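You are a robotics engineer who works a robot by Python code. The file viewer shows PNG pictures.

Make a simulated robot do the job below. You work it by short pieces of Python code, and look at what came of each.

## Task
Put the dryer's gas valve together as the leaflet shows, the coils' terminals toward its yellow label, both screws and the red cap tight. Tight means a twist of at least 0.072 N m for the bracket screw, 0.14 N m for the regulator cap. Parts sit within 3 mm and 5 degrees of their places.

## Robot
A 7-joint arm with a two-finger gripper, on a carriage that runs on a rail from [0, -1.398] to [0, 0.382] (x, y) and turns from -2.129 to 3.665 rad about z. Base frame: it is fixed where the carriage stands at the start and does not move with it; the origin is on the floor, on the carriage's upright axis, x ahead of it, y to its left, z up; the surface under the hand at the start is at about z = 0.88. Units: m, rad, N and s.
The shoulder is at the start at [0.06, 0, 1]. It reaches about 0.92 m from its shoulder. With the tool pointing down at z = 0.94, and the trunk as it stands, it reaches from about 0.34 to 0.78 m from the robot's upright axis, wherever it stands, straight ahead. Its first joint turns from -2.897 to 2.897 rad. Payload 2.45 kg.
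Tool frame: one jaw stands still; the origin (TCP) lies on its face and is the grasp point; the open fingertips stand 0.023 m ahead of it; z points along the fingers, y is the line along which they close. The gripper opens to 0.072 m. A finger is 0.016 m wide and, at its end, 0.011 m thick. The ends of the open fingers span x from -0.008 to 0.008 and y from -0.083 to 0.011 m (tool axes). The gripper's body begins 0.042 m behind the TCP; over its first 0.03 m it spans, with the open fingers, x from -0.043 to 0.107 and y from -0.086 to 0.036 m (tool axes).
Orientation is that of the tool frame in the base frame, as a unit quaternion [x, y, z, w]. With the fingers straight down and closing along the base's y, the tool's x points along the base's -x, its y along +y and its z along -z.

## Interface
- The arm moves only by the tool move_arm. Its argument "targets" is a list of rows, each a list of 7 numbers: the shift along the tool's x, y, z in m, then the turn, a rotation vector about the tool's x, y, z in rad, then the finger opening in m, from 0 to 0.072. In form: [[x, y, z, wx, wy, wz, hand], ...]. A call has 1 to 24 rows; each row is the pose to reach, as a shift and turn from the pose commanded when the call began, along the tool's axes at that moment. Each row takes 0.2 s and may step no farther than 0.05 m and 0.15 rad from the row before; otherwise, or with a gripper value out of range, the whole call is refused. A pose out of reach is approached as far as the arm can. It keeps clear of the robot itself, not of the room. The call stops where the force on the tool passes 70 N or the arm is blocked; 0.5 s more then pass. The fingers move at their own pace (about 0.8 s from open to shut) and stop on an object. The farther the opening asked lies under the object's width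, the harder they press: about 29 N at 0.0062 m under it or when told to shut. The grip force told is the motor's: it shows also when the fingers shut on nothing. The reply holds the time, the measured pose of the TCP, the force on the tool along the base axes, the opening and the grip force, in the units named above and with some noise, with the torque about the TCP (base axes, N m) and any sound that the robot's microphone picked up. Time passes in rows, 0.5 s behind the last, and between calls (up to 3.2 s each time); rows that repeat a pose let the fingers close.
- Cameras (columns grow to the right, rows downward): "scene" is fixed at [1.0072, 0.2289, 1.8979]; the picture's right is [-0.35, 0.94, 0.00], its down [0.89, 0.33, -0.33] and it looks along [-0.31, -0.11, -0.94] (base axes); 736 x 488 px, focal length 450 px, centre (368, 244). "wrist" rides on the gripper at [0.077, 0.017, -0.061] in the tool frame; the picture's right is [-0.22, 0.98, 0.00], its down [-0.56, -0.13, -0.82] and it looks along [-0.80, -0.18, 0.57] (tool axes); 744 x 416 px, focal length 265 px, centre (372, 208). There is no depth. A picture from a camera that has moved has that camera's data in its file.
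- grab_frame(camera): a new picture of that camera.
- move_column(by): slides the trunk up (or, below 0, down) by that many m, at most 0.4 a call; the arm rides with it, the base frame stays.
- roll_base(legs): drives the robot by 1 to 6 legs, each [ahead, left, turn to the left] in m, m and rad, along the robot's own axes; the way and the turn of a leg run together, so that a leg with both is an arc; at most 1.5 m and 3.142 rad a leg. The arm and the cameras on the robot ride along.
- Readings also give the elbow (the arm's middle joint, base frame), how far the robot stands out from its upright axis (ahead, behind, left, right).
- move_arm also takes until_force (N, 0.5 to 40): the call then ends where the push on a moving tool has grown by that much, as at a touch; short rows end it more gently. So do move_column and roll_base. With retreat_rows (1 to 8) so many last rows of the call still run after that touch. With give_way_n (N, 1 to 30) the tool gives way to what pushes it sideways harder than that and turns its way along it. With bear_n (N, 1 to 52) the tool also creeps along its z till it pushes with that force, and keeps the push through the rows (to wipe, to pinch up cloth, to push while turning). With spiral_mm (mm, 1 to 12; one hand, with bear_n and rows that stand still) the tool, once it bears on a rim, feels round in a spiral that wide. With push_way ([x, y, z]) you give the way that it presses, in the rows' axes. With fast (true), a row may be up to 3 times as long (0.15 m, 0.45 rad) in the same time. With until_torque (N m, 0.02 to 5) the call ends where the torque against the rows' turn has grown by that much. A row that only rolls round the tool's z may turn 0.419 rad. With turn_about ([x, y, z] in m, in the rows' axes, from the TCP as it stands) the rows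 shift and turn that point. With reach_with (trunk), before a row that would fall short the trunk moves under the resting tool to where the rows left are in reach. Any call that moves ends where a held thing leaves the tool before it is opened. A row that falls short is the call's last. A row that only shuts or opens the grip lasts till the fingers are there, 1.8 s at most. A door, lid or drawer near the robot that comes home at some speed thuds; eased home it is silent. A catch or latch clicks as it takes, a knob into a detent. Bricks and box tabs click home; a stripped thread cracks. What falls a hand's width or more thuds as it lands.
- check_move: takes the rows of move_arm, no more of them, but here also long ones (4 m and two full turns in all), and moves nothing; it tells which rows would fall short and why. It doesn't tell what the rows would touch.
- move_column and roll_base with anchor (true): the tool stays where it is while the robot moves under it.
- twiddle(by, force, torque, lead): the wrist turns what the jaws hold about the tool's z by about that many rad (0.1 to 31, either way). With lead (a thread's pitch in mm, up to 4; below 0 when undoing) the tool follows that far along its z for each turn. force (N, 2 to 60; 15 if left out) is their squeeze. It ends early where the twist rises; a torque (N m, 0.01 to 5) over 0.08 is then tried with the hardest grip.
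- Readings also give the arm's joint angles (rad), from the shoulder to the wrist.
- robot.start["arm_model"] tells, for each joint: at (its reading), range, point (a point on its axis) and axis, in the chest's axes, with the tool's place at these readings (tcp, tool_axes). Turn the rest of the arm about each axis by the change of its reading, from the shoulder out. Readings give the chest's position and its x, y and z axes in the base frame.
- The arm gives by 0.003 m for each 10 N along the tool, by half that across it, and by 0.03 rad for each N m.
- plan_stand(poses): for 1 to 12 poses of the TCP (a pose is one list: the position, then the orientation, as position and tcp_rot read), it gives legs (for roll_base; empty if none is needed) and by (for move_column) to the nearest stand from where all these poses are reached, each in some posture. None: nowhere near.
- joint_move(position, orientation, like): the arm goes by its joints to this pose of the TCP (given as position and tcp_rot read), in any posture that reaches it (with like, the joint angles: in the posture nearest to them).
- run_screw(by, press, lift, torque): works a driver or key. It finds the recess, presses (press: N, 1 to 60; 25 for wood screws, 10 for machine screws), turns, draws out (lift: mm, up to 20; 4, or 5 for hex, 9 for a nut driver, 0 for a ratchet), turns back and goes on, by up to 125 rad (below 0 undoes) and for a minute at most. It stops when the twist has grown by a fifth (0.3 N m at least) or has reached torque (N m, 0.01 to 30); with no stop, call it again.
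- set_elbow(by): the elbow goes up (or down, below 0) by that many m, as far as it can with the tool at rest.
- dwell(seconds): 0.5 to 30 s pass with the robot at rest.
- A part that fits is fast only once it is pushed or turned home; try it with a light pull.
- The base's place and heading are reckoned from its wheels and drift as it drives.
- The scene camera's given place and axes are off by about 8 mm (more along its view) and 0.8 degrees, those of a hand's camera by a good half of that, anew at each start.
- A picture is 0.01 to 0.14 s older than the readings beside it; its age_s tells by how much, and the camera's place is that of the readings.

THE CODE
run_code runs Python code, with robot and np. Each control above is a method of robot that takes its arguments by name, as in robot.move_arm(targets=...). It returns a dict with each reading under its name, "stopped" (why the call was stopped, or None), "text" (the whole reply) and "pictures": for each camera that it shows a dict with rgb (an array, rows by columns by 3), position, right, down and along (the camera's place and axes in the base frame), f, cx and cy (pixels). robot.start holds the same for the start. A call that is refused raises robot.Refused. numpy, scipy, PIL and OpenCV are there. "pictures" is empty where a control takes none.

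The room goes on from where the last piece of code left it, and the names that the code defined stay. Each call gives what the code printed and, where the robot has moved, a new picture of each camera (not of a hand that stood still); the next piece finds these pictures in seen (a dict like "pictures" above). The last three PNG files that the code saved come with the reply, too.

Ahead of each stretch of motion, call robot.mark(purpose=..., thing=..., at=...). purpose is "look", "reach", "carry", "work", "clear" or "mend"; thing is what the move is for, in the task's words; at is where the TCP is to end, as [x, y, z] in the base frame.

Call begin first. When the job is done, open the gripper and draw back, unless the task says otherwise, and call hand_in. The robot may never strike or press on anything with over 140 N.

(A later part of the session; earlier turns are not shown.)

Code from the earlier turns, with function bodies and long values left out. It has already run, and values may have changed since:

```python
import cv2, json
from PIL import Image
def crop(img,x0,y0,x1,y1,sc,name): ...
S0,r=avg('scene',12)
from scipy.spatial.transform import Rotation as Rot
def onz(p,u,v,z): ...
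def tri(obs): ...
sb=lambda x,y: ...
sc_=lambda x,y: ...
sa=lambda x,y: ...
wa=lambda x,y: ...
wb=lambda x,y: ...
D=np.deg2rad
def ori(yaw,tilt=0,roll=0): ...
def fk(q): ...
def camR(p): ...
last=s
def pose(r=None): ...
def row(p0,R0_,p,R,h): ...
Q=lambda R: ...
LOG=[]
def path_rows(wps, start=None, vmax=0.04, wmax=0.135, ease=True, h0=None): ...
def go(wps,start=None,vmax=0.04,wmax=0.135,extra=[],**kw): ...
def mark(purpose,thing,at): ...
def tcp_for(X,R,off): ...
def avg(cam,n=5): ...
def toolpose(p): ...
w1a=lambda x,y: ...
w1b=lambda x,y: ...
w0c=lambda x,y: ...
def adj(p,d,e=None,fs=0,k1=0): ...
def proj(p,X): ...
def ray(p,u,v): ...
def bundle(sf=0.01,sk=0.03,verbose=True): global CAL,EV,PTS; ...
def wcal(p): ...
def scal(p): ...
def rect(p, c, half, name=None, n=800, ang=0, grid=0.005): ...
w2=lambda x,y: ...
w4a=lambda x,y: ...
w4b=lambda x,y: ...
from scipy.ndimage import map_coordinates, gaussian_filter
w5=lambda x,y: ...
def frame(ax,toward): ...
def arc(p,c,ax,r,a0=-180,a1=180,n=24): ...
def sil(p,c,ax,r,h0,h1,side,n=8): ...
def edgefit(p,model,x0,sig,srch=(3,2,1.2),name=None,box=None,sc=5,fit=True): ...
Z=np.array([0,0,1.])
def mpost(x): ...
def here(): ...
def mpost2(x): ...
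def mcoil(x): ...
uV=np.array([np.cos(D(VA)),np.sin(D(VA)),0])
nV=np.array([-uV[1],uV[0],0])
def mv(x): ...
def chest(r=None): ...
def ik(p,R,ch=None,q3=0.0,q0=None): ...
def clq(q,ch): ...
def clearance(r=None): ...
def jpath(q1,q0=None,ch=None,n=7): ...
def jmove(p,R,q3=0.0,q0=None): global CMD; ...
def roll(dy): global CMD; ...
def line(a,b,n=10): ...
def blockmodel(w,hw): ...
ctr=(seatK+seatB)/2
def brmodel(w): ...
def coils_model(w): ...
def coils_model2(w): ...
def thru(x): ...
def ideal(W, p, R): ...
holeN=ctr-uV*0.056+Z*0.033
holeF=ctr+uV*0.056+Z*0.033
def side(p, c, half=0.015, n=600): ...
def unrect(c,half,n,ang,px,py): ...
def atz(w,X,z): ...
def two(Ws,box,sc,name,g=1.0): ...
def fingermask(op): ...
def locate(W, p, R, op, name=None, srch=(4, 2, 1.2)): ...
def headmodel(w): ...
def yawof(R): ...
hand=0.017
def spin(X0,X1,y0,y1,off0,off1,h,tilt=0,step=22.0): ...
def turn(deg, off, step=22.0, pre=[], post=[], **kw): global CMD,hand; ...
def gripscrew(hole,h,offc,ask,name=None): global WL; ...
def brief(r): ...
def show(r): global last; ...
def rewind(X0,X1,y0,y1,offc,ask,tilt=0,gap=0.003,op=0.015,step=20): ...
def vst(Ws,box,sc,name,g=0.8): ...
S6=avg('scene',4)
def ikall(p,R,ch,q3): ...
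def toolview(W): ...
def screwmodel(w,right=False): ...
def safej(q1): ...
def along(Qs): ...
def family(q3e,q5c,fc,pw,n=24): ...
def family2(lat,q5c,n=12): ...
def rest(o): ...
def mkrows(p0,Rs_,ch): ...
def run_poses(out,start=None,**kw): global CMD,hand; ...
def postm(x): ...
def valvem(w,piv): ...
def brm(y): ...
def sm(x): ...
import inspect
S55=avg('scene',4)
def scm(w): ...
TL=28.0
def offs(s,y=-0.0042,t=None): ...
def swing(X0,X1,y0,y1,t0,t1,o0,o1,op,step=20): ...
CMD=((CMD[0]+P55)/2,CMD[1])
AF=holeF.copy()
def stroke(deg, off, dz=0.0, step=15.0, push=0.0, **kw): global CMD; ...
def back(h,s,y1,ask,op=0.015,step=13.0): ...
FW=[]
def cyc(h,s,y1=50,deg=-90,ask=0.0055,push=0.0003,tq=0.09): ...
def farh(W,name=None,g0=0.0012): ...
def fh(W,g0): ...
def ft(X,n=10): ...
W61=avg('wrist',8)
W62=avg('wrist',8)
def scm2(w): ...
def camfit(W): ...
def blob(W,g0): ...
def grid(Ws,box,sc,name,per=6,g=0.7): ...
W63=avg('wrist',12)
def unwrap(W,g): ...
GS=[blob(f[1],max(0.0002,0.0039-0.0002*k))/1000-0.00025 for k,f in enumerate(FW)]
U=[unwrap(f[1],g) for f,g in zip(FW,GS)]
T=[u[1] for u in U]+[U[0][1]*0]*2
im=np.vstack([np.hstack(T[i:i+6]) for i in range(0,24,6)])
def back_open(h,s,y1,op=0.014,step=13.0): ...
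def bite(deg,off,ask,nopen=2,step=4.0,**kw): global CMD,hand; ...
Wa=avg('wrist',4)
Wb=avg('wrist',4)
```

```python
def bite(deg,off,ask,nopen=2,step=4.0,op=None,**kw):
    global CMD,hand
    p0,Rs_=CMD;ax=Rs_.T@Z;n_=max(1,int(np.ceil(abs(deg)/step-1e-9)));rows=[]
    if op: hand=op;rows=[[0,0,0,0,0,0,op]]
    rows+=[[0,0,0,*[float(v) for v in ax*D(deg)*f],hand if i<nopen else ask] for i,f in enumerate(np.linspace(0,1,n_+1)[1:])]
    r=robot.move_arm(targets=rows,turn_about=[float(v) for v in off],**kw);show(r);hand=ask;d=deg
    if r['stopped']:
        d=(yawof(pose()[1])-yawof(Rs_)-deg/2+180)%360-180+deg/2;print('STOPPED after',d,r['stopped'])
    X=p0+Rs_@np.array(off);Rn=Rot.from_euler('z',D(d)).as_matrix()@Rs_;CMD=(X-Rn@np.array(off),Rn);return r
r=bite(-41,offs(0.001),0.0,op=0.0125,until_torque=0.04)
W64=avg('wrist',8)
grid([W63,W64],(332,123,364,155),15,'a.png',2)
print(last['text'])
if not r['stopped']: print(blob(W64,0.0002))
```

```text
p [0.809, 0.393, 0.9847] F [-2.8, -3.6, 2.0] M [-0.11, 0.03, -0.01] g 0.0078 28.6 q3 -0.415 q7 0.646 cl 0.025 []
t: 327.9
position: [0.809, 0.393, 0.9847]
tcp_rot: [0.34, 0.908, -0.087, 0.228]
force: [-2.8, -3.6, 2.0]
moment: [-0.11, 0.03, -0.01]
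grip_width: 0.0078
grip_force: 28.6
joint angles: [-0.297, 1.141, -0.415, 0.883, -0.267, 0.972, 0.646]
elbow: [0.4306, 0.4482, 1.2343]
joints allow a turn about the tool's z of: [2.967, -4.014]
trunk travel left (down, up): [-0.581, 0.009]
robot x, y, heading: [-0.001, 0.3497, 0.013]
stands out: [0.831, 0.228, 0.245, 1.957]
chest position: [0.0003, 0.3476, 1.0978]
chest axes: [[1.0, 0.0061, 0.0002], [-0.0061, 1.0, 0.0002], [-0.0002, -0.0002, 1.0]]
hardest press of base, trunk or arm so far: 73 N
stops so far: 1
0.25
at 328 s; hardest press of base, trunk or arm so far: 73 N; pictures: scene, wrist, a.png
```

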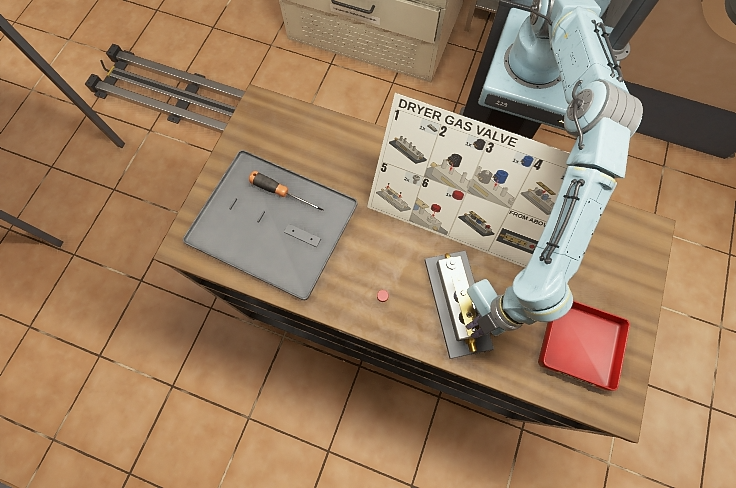

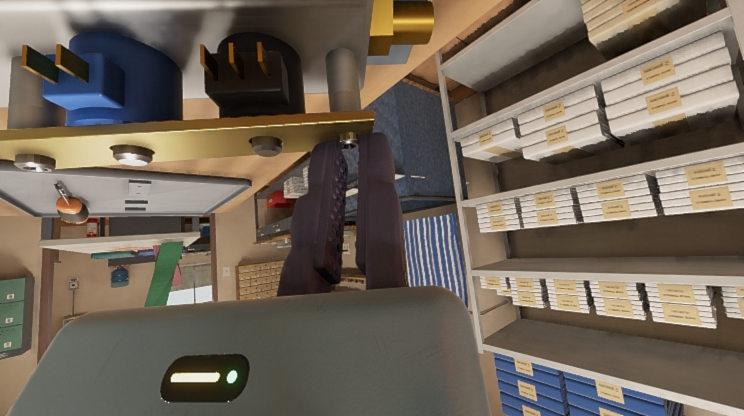

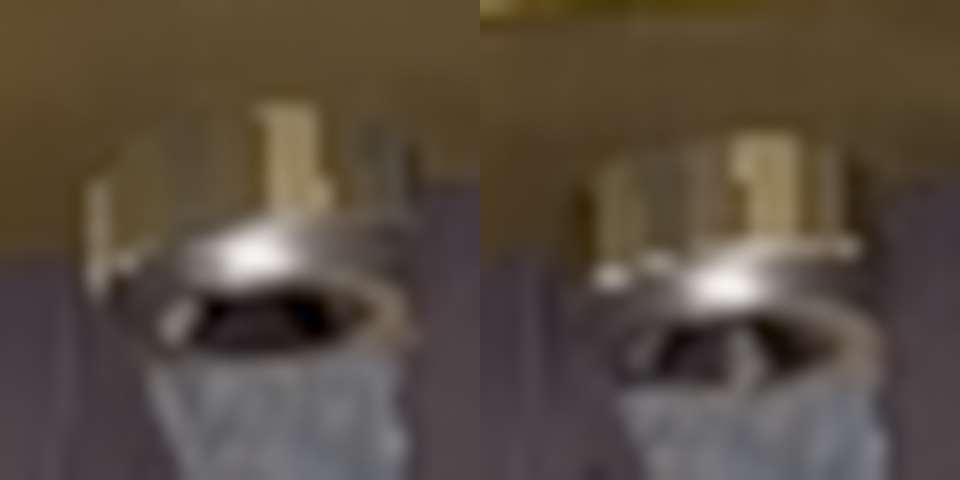

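```python
y_=D(yawof(CMD[1]));fw=np.array([np.cos(y_),np.sin(y_),0]);p0=CMD[0].copy()
mark('work','far bracket screw',p0-fw*0.004)
r=run_poses([(p0-fw*0.001*i+Z*0.0001*i,CMD[1],hand) for i in (1,2,3,4)],start=CMD,until_force=18)
print(np.array(r['force'])@fw,r['stopped'])
W65=avg('wrist',6)
grid([W64,W65],(325,118,371,164),15,'a.png',2)
```

```text
p [0.8088, 0.393, 0.9847] F [8.0, -5.4, 2.2] M [-0.16, -0.17, 0.05] g 0.0078 28.8 q3 -0.419 q7 0.66 cl 0.029 []
9.580395398330916 None
at 329 s; hardest press of base, trunk or arm so far: 73 N; pictures: scene, wrist, a.png
```

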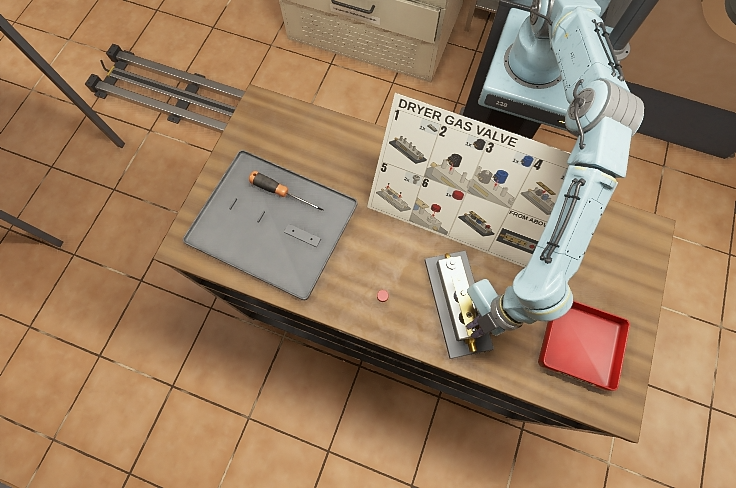

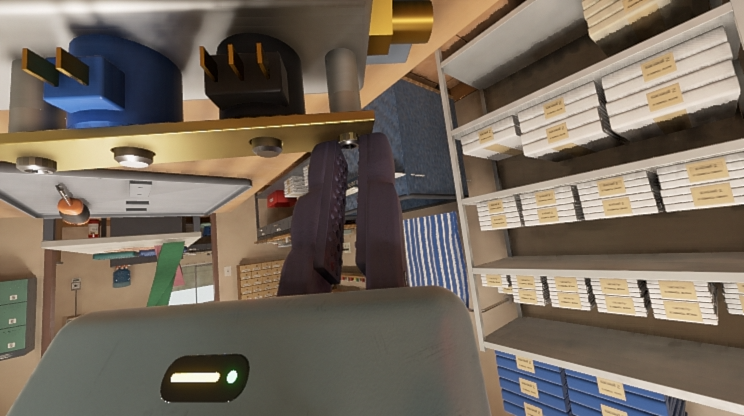

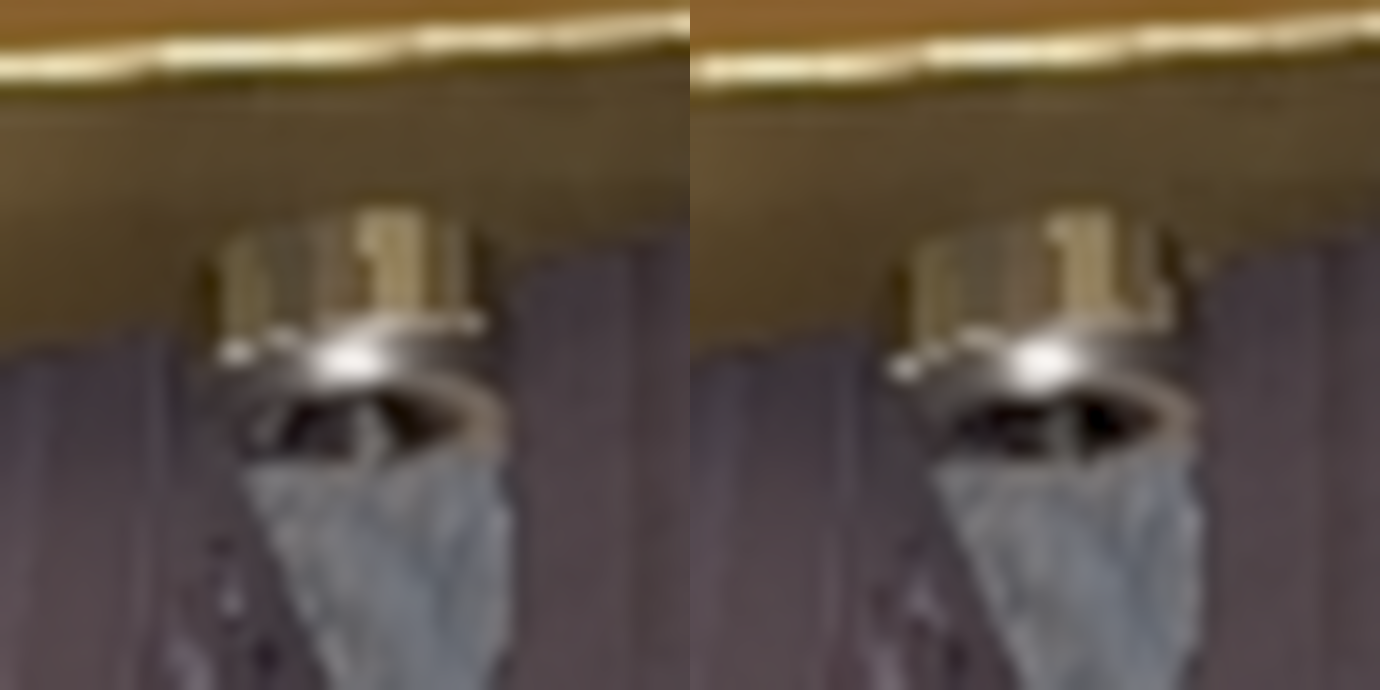

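```python
r=run_poses([(p0-fw*0.001*i+Z*0.0001*i,CMD[1],hand) for i in (5,6,7,8,8.7)],start=CMD,until_force=12)
print(np.array(r['force'])@fw,r['stopped'])
W66=avg('wrist',6)
grid([W65,W66],(325,118,371,164),15,'a.png',2)
```

```text
p [0.8069, 0.3962, 0.9839] F [11.8, -6.6, -0.3] M [-0.23, -0.28, 0.05] g 0.0075 29.3 q3 -0.421 q7 0.672 cl 0.032 []
13.235562637966058 None
at 331 s; hardest press of base, trunk or arm so far: 73 N; pictures: scene, wrist, a.png
```

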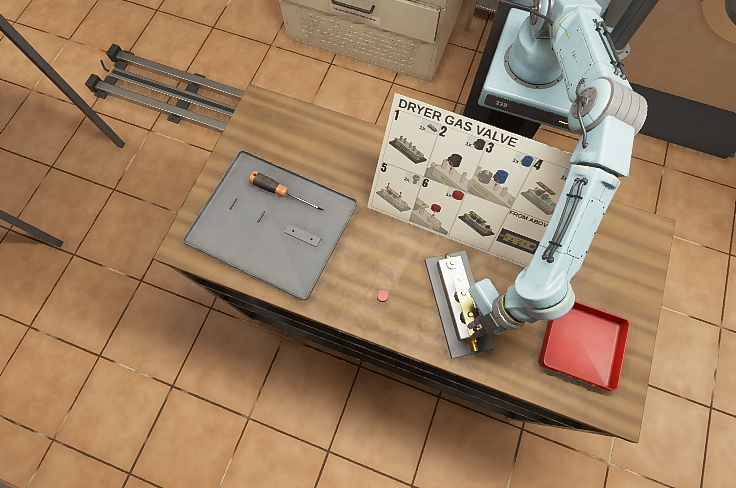

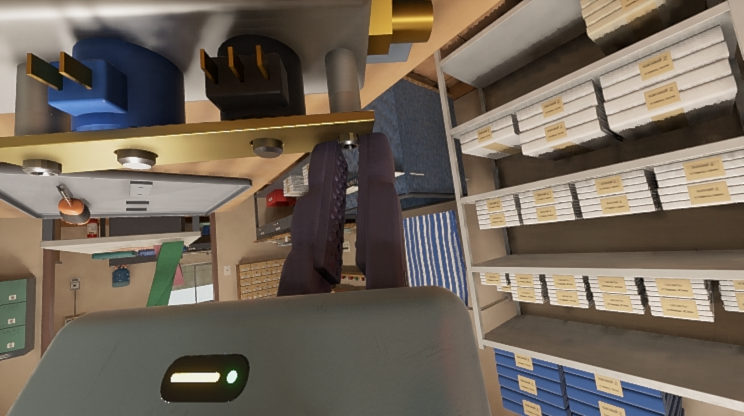

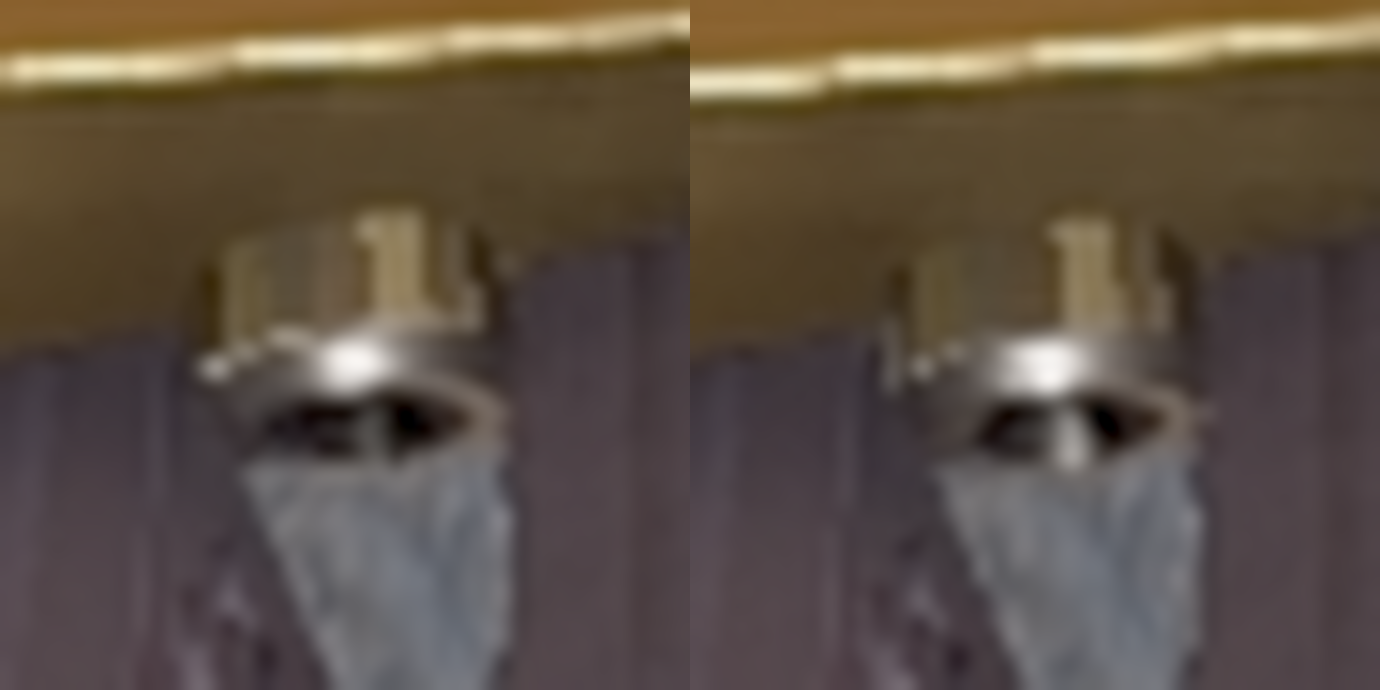

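```python
def handpos(W):
    w=camfit(W);R_=toolpose(W)[1];w0=ideal(W,np.zeros(3),R_);return w['position']-w0['position'],R_
for W in (W64,W65,W66):
    p_,R_=handpos(W);print(p_,'head side top in tool',(R_.T@(holeF+Z*0.0032-p_)*1000).round(1),'corner h',round(((p_+R_@[0.008,0,0.023])[2]-0.959)*1000,2),yawof(R_))
S66=avg('scene',6)
two([S55,S66],(415,245,505,365),7,'a.png')
d=np.abs(S55['rgb']-S66['rgb'])*3;crop(d,415,245,505,365,7,'b.png')
```

```text
[0.8087 0.3942 0.984 ] head side top in tool [ 6.1 -3.9 21.5] corner h 0.99 -41.14233083766802
[0.8084 0.3942 0.984 ] head side top in tool [ 6.1 -3.8 21.5] corner h 1.0 -41.15604541677413
[0.8077 0.3947 0.9842] head side top in tool [ 5.5 -3.9 22.1] corner h 1.19 -40.97163467984891
at 331 s; hardest press of base, trunk or arm so far: 73 N; pictures: a.png, b.png
```

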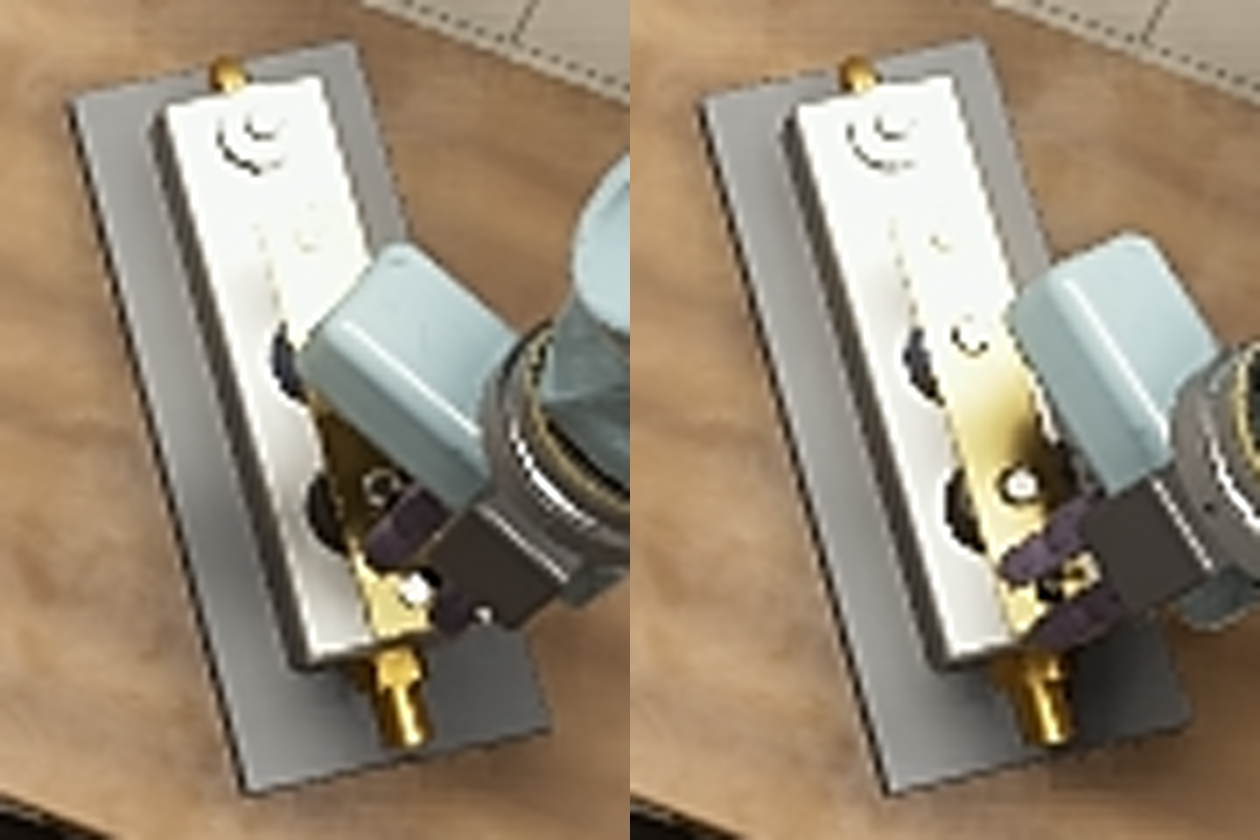

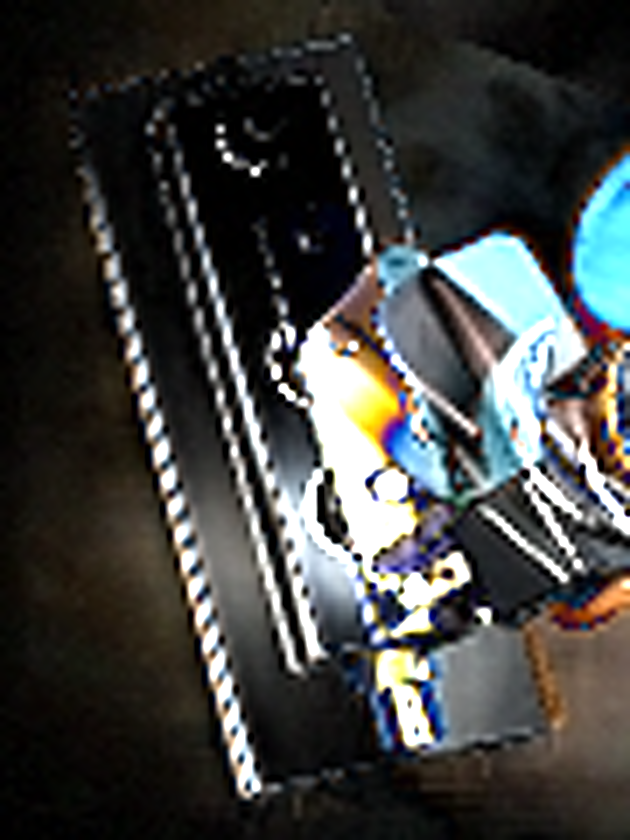

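```python
mark('mend','far bracket screw',p0-fw*0.003)
r=run_poses([(p0-fw*0.006+Z*0.0006,CMD[1],hand),(p0-fw*0.003+Z*0.0005,CMD[1],hand)],start=CMD)
W67=avg('wrist',6);S67=avg('scene',6)
p_,R_=handpos(W67);print(p_,'head side top in tool',(R_.T@(holeF+Z*0.0032-p_)*1000).round(1))
grid([FW[19][0],FW[19][1],FW[20][0],W62,FW[21][0],W63,Wa,Wb,W64,W67],(334,126,362,154),10,'a.png',5)
grid([W64,W65,W66,W67],(334,126,362,154),12,'b.png',4)
```

```text
p [0.8072, 0.3962, 0.984] F [0.3, -0.8, 1.1] M [-0.08, -0.08, -0.02] g 0.0075 29.3 q3 -0.415 q7 0.656 cl 0.029 []
[0.808  0.3946 0.9843] head side top in tool [ 5.5 -3.9 22.1]
at 331 s; hardest press of base, trunk or arm so far: 73 N; pictures: scene, wrist, a.png, b.png
```

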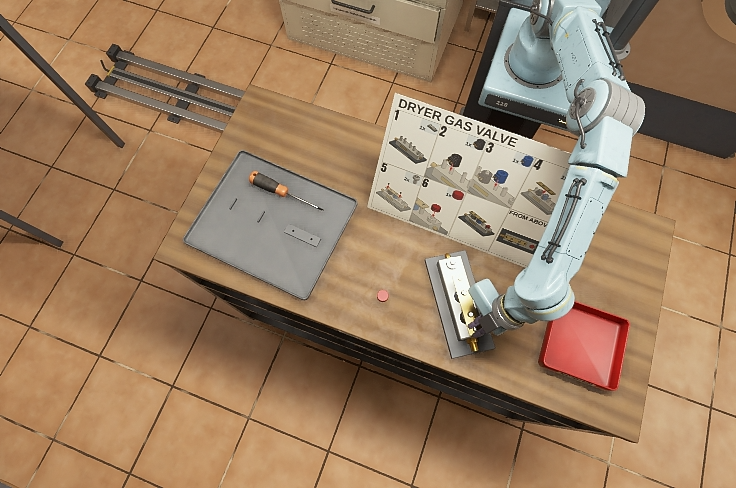

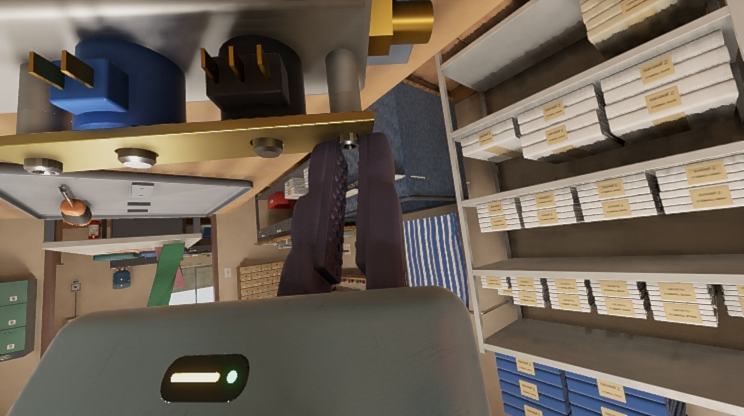

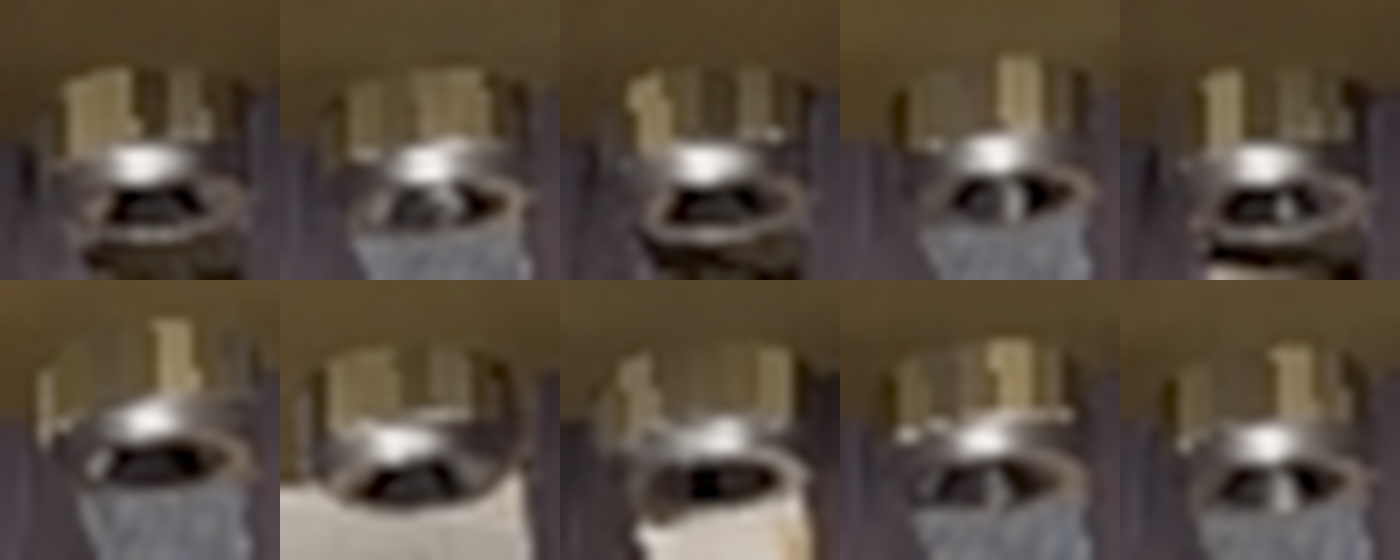

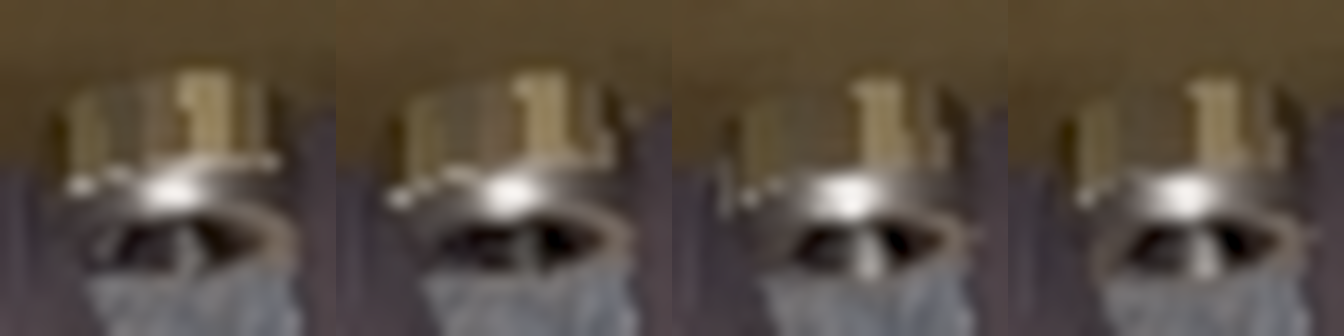

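```python
lf=np.cross(Z,fw);p1=CMD[0]+Z*0.0002;R_=CMD[1]
mark('work','far bracket screw',p1)
r=run_poses([(p1,R_,0.013)]+[(p1-lf*0.001*i,R_,0.013) for i in (1,2,2.8)],start=CMD,until_force=10)
F=np.array(r['force']);print('fwd',F@fw,'left',F@lf)
p2=CMD[0]
r=run_poses([(p2+fw*0.001*i,CMD[1],0.013) for i in (1,2,3,3,3)],start=CMD)
F=np.array(r['mean force']);print('fwd',F@fw,'left',F@lf)
W68=avg('wrist',6)
grid([W67,W68],(325,118,371,164),15,'a.png',2)
```

```text
p [0.8071, 0.3965, 0.984] F [3.7, 4.5, 0.4] M [0.08, -0.07, 0.03] g 0.0128 0.2 q3 -0.412 q7 0.658 cl 0.03 []
fwd -0.15984018363302632 left 5.823611518267351
  p [0.8086, 0.3955, 0.9851] F [1.9, 5.4, 0.0] M [0.16, -0.05, 0.03] g 0.0128 0.2 q3 -0.41 q7 0.651 cl 0.029 ['mean force: [2.27, 5.83, 0.17]']
fwd -2.111633391908965 left 5.889210848507212
at 334 s; hardest press of base, trunk or arm so far: 73 N; pictures: scene, wrist, a.png
```

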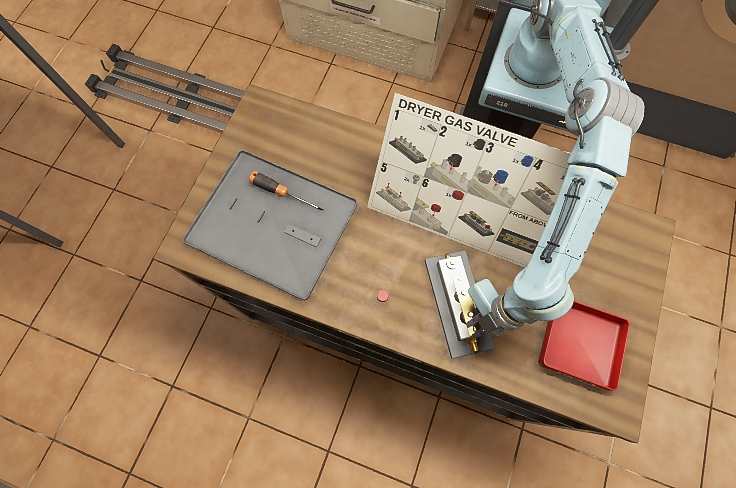

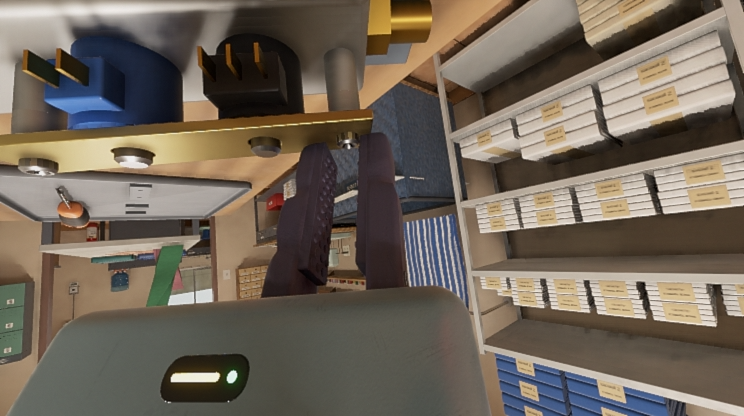

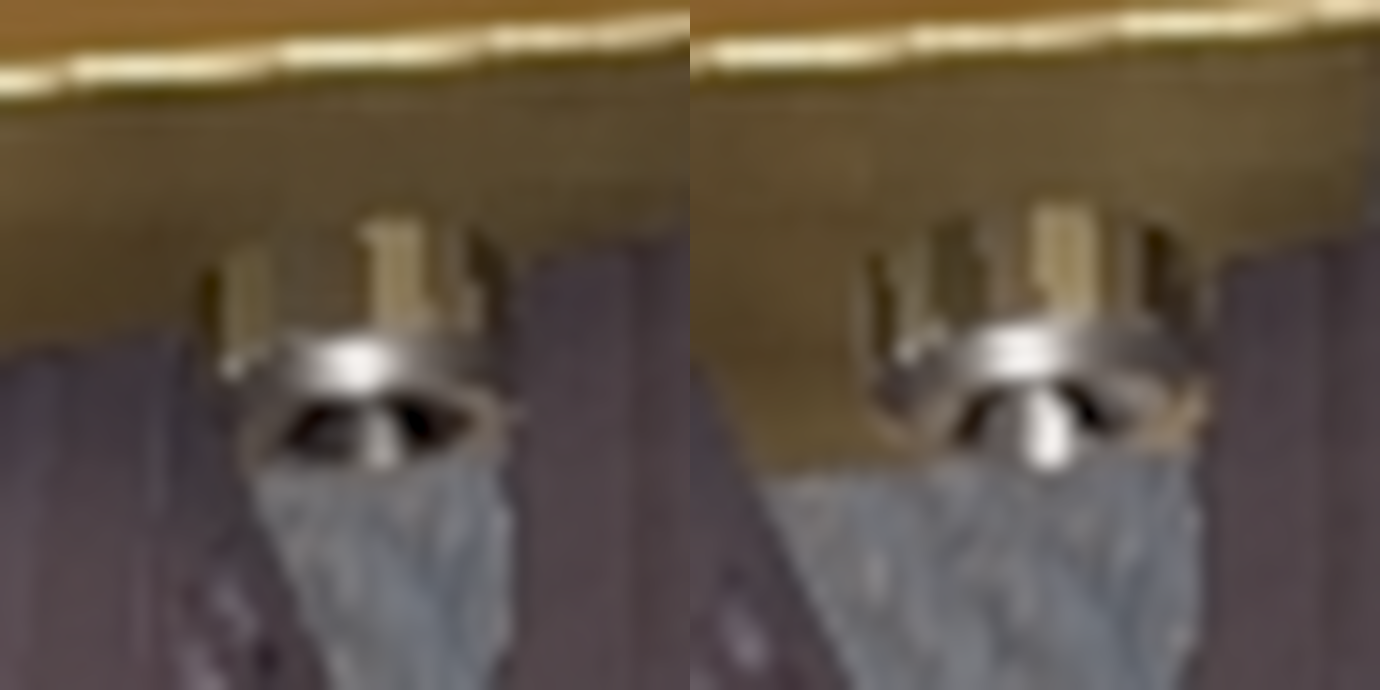

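```python
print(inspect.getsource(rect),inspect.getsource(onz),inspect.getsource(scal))
s=scal(S67)
for nm,u in dict(a=(415+72/7,245+103/7),b=(415+352/7,245+42/7),c=(415+550/7,245+725/7),d=(415+248/7,245+792/7)).items():
    P=onz(s,u,0.885);print(nm,P,(P-ctr)@uV,(P-ctr)@nV)
def plate(x):
    Rm=Rot.from_euler('z',x[2]).as_matrix();c=np.r_[ctr[:2],0.885]
    L=[line(c-uV*0.12-nV*x[3],c+uV*0.1-nV*x[3],40),line(c-uV*x[4]-nV*0.04,c-uV*x[4]+nV*0.04,20),line(c+uV*x[5]-nV*0.04,c+uV*x[5]+nV*0.01,20)]
    return [(l-c)@Rm.T+c+[x[0],x[1],0] for l in L]
crop(S67['rgb'],235,160,340,225,12,'a.png')
for u in [(249,176),(288,192),(323,209)]: print(onz(s,u,0.897))
```

```text
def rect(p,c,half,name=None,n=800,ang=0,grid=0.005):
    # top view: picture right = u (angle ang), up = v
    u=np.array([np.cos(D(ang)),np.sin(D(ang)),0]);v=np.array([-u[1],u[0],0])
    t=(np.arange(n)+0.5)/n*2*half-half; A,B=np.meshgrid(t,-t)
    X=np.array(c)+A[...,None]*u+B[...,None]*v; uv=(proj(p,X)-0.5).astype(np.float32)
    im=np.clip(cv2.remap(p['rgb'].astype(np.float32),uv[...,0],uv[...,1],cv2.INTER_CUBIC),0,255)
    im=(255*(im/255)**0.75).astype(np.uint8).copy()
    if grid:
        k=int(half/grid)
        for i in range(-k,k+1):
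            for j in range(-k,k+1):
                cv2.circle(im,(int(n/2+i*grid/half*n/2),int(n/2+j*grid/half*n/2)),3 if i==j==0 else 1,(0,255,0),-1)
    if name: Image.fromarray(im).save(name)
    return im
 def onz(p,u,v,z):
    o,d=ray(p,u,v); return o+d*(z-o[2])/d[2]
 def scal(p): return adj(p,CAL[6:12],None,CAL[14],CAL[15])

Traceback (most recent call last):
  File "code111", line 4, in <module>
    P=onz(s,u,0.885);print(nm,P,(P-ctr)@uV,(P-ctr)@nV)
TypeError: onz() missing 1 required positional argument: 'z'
at 334 s; hardest press of base, trunk or arm so far: 73 N; pictures: none, as the robot has not moved
```

```python
for nm,u in dict(a=(415+72/7,245+103/7),b=(415+352/7,245+42/7),c=(415+550/7,245+725/7),d=(415+248/7,245+792/7)).items():
    P=onz(s,*u,0.885);print(nm,P,(P-ctr)@uV,(P-ctr)@nV)
crop(S67['rgb'],235,160,340,225,12,'a.png')
for u in [(249,176),(288,192),(323,209)]: print(onz(s,*u,0.897))
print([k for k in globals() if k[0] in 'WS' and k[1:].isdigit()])
```

```text
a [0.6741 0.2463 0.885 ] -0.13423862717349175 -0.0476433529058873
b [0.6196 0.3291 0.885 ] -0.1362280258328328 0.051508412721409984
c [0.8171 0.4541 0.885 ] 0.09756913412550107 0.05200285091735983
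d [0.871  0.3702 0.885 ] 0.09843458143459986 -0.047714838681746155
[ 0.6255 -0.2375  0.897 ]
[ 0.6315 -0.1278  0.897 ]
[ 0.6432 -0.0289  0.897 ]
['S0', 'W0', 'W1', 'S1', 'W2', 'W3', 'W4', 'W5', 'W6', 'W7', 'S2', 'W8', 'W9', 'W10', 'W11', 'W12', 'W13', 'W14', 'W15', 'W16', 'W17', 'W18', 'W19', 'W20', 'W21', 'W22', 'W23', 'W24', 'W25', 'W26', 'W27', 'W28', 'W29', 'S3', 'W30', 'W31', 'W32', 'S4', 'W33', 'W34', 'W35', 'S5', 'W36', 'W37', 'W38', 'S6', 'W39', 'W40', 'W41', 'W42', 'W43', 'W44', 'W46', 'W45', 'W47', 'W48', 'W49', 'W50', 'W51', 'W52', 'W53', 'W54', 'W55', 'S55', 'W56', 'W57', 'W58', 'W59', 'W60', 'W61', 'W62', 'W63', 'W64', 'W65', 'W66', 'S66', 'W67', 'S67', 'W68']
at 334 s; hardest press of base, trunk or arm so far: 73 N; pictures: a.png
```

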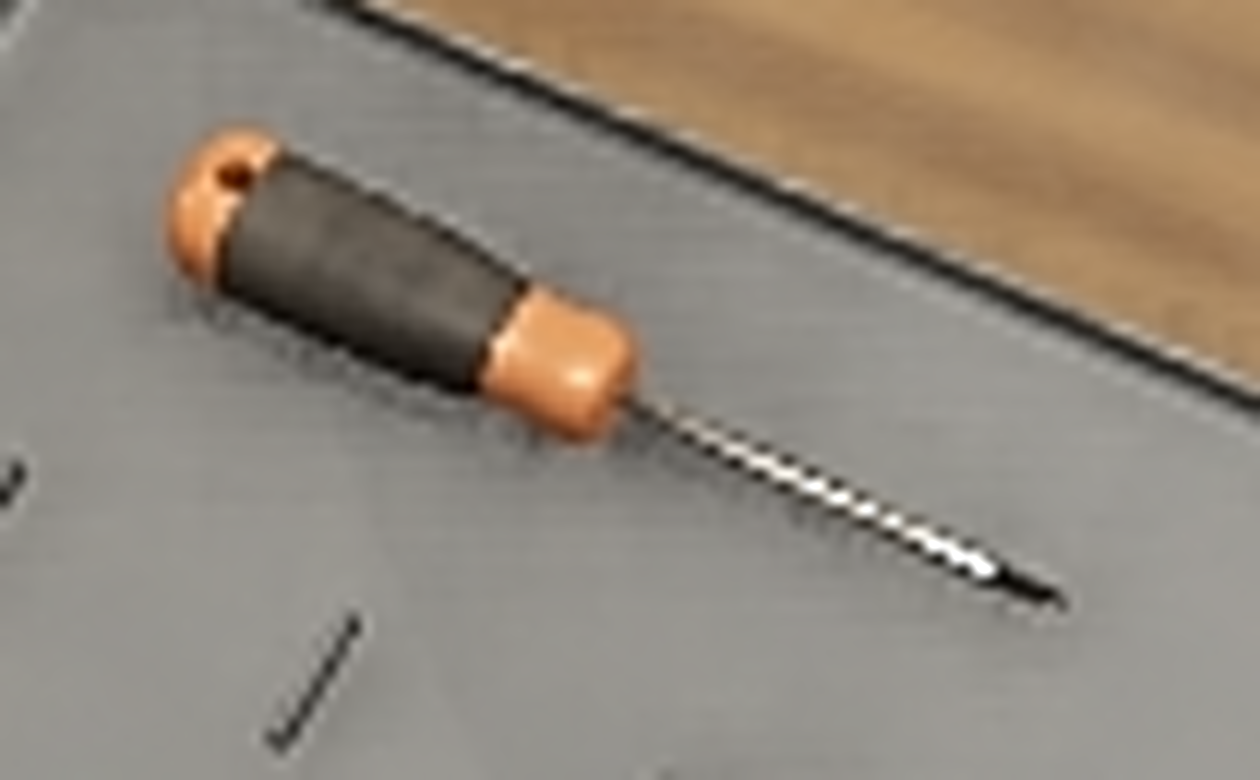

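```python
xs=[]
for S_ in (S0,S6,S55,S66,S67):
    xs.append(edgefit(scal(S_),plate,[0,0,0,0.05,0.135,0.098],[.005,.005,.03,.0001,.0001,.002],srch=(2,1.2),name='c.png' if S_ is S67 else None))
dx=xs[-1]-xs[2];print(dx[:2]*1000,np.rad2deg(dx[2]))
tip0=np.array([0.6432,-0.0289,0.897]);cand=[]
for k in [k for k in globals() if k[0]=='W' and k[1:].isdigit()]:
    w=wcal(globals()[k]);d=tip0-w['position']
    if d@w['along']>0.03:
        u=proj(w,tip0[None])[0]
        if 15<u[0]<729 and 15<u[1]<400: cand.append((round(np.linalg.norm(d),3),k,u.round()))
cand.sort();print(cand)
ims=[]
for d,k,u in cand[:8]:
    im=np.pad(globals()[k]['rgb'],((40,40),(40,40),(0,0)));x0,y0=int(u[0]),int(u[1]);ims.append(dict(rgb=im[y0:y0+80,x0:x0+80].astype(np.float32)))
grid(ims,(0,0,80,80),4,'a.png',4)
ims=[]
for k,P in (('W38',holeN+Z*0.006),('W39',holeN+Z*0.006),('W46',holeN+Z*0.005),('W37',holeN+Z*0.008),('W45',holeN+Z*0.005),('W36',holeN+Z*0.008)):
    u=proj(wcal(globals()[k]),P[None])[0];x0,y0=int(u[0]),int(u[1]);print(k,u)
    if 22<x0<720 and 22<y0<390: ims.append(dict(rgb=globals()[k]['rgb'][y0-22:y0+22,x0-22:x0+22].astype(np.float32)))
grid(ims,(0,0,44,44),10,'b.png',3)
```

```text
Traceback (most recent call last):
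  File "code113", line 3, in <module>
    xs.append(edgefit(scal(S_),plate,[0,0,0,0.05,0.135,0.098],[.005,.005,.03,.0001,.0001,.002],srch=(2,1.2),name='c.png' if S_ is S67 else None))
                               ^^^^^
NameError: name 'plate' is not defined
at 334 s; hardest press of base, trunk or arm so far: 73 N; pictures: none, as the robot has not moved
```

```python
def plate(x):
    Rm=Rot.from_euler('z',x[2]).as_matrix();c=np.r_[ctr[:2],0.885]
    L=[line(c-uV*0.12-nV*x[3],c+uV*0.09-nV*x[3],60),line(c-uV*x[4]-nV*0.04,c-uV*x[4]-nV*0.012,10),line(c-uV*x[4]+nV*0.02,c-uV*x[4]+nV*0.045,10),line(c+uV*x[5]-nV*0.04,c+uV*x[5]+nV*0.01,20)]
    return [(l-c)@Rm.T+c+[x[0],x[1],0] for l in L]
xs=[]
for S_ in (S0,S6,S55,S66,S67):
    xs.append(edgefit(scal(S_),plate,[0,0,0,0.0505,0.1355,0.099],[.005,.005,.03,.00001,.00001,.00001],srch=(2,1.2),name='c.png' if S_ is S67 else None))
dx=xs[-1]-xs[2];print(dx[:2]*1000,np.rad2deg(dx[2]))
tip0=np.array([0.6432,-0.0289,0.897]);cand=[]
for k in [k for k in globals() if k[0]=='W' and k[1:].isdigit()]:
    w=wcal(globals()[k]);d=tip0-w['position']
    if d@w['along']>0.03:
        u=proj(w,tip0[None])[0]
        if 15<u[0]<729 and 15<u[1]<400: cand.append((round(np.linalg.norm(d),3),k,tuple(u.round())))
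cand.sort();print(cand)
ims=[]
for d,k,u in cand[:8]:
    im=np.pad(globals()[k]['rgb'],((40,40),(40,40),(0,0)));x0,y0=int(u[0]),int(u[1]);ims.append(dict(rgb=im[y0:y0+80,x0:x0+80].astype(np.float32)))
grid(ims,(0,0,80,80),4,'a.png',4)
ims=[]
for k,P in (('W38',holeN+Z*0.006),('W39',holeN+Z*0.006),('W46',holeN+Z*0.005),('W37',holeN+Z*0.008),('W45',holeN+Z*0.005),('W36',holeN+Z*0.008)):
    u=proj(wcal(globals()[k]),P[None])[0];x0,y0=int(u[0]),int(u[1]);print(k,u)
    if 22<x0<720 and 22<y0<390: ims.append(dict(rgb=globals()[k]['rgb'][y0-22:y0+22,x0-22:x0+22].astype(np.float32)))
grid(ims,(0,0,44,44),10,'b.png',3)
```

```text
fit [-0.0024  0.0024  0.0007  0.0505  0.1355  0.099 ] rms px 0.18 used 0.97
fit [-0.0024  0.0024 -0.0005  0.0505  0.1355  0.099 ] rms px 0.26 used 0.82
fit [-0.0025  0.0024  0.0011  0.0505  0.1355  0.099 ] rms px 0.23 used 0.94
fit [-0.0032  0.0037  0.0087  0.0505  0.1355  0.099 ] rms px 0.38 used 0.87
fit [-0.0034  0.0038  0.0105  0.0505  0.1355  0.099 ] rms px 0.36 used 0.86
[-0.9236  1.4168] 0.5389865368804945
[(np.float64(0.276), 'W10', (np.float64(63.0), np.float64(254.0))), (np.float64(0.287), 'W40', (np.float64(283.0), np.float64(136.0))), (np.float64(0.288), 'W9', (np.float64(96.0), np.float64(209.0))), (np.float64(0.435), 'W13', (np.float64(638.0), np.float64(298.0))), (np.float64(0.453), 'W14', (np.float64(617.0), np.float64(252.0))), (np.float64(0.461), 'W12', (np.float64(603.0), np.float64(245.0))), (np.float64(0.462), 'W11', (np.float64(603.0), np.float64(247.0))), (np.float64(0.466), 'W34', (np.float64(243.0), np.float64(272.0))), (np.float64(0.468), 'W38', (np.float64(315.0), np.float64(284.0))), (np.float64(0.474), 'W0', (np.float64(405.0), np.float64(104.0))), (np.float64(0.491), 'W39', (np.float64(316.0), np.float64(250.0))), (np.float64(0.523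), 'W58', (np.float64(44.0), np.float64(187.0))), (np.float64(0.523), 'W59', (np.float64(44.0), np.float64(187.0))), (np.float64(0.524), 'W60', (np.float64(47.0), np.float64(191.0))), (np.float64(0.524), 'W62', (np.float64(62.0), np.float64(190.0))), (np.float64(0.524), 'W64', (np.float64(56.0), np.float64(189.0))), (np.float64(0.524), 'W65', (np.float64(54.0), np.float64(190.0))), (np.float64(0.525), 'W61', (np.float64(65.0), np.float64(190.0))), (np.float64(0.525), 'W63', (np.float64(60.0), np.float64(190.0))), (np.float64(0.525), 'W66', (np.float64(56.0), np.float64(190.0))), (np.float64(0.525), 'W67', (np.float64(58.0), np.float64(191.0))), (np.float64(0.525), 'W68', (np.float64(55.0), np.float64(194.0)))]
W38 [349.3768 160.0687]
W39 [346.9203  78.9908]
W46 [ 82.4154 246.1583]
W37 [347.78  137.965]
W45 [   38.8241 -1073.0806]
W36 [346.7293 141.7236]
at 334 s; hardest press of base, trunk or arm so far: 73 N; pictures: c.png, a.png, b.png
```

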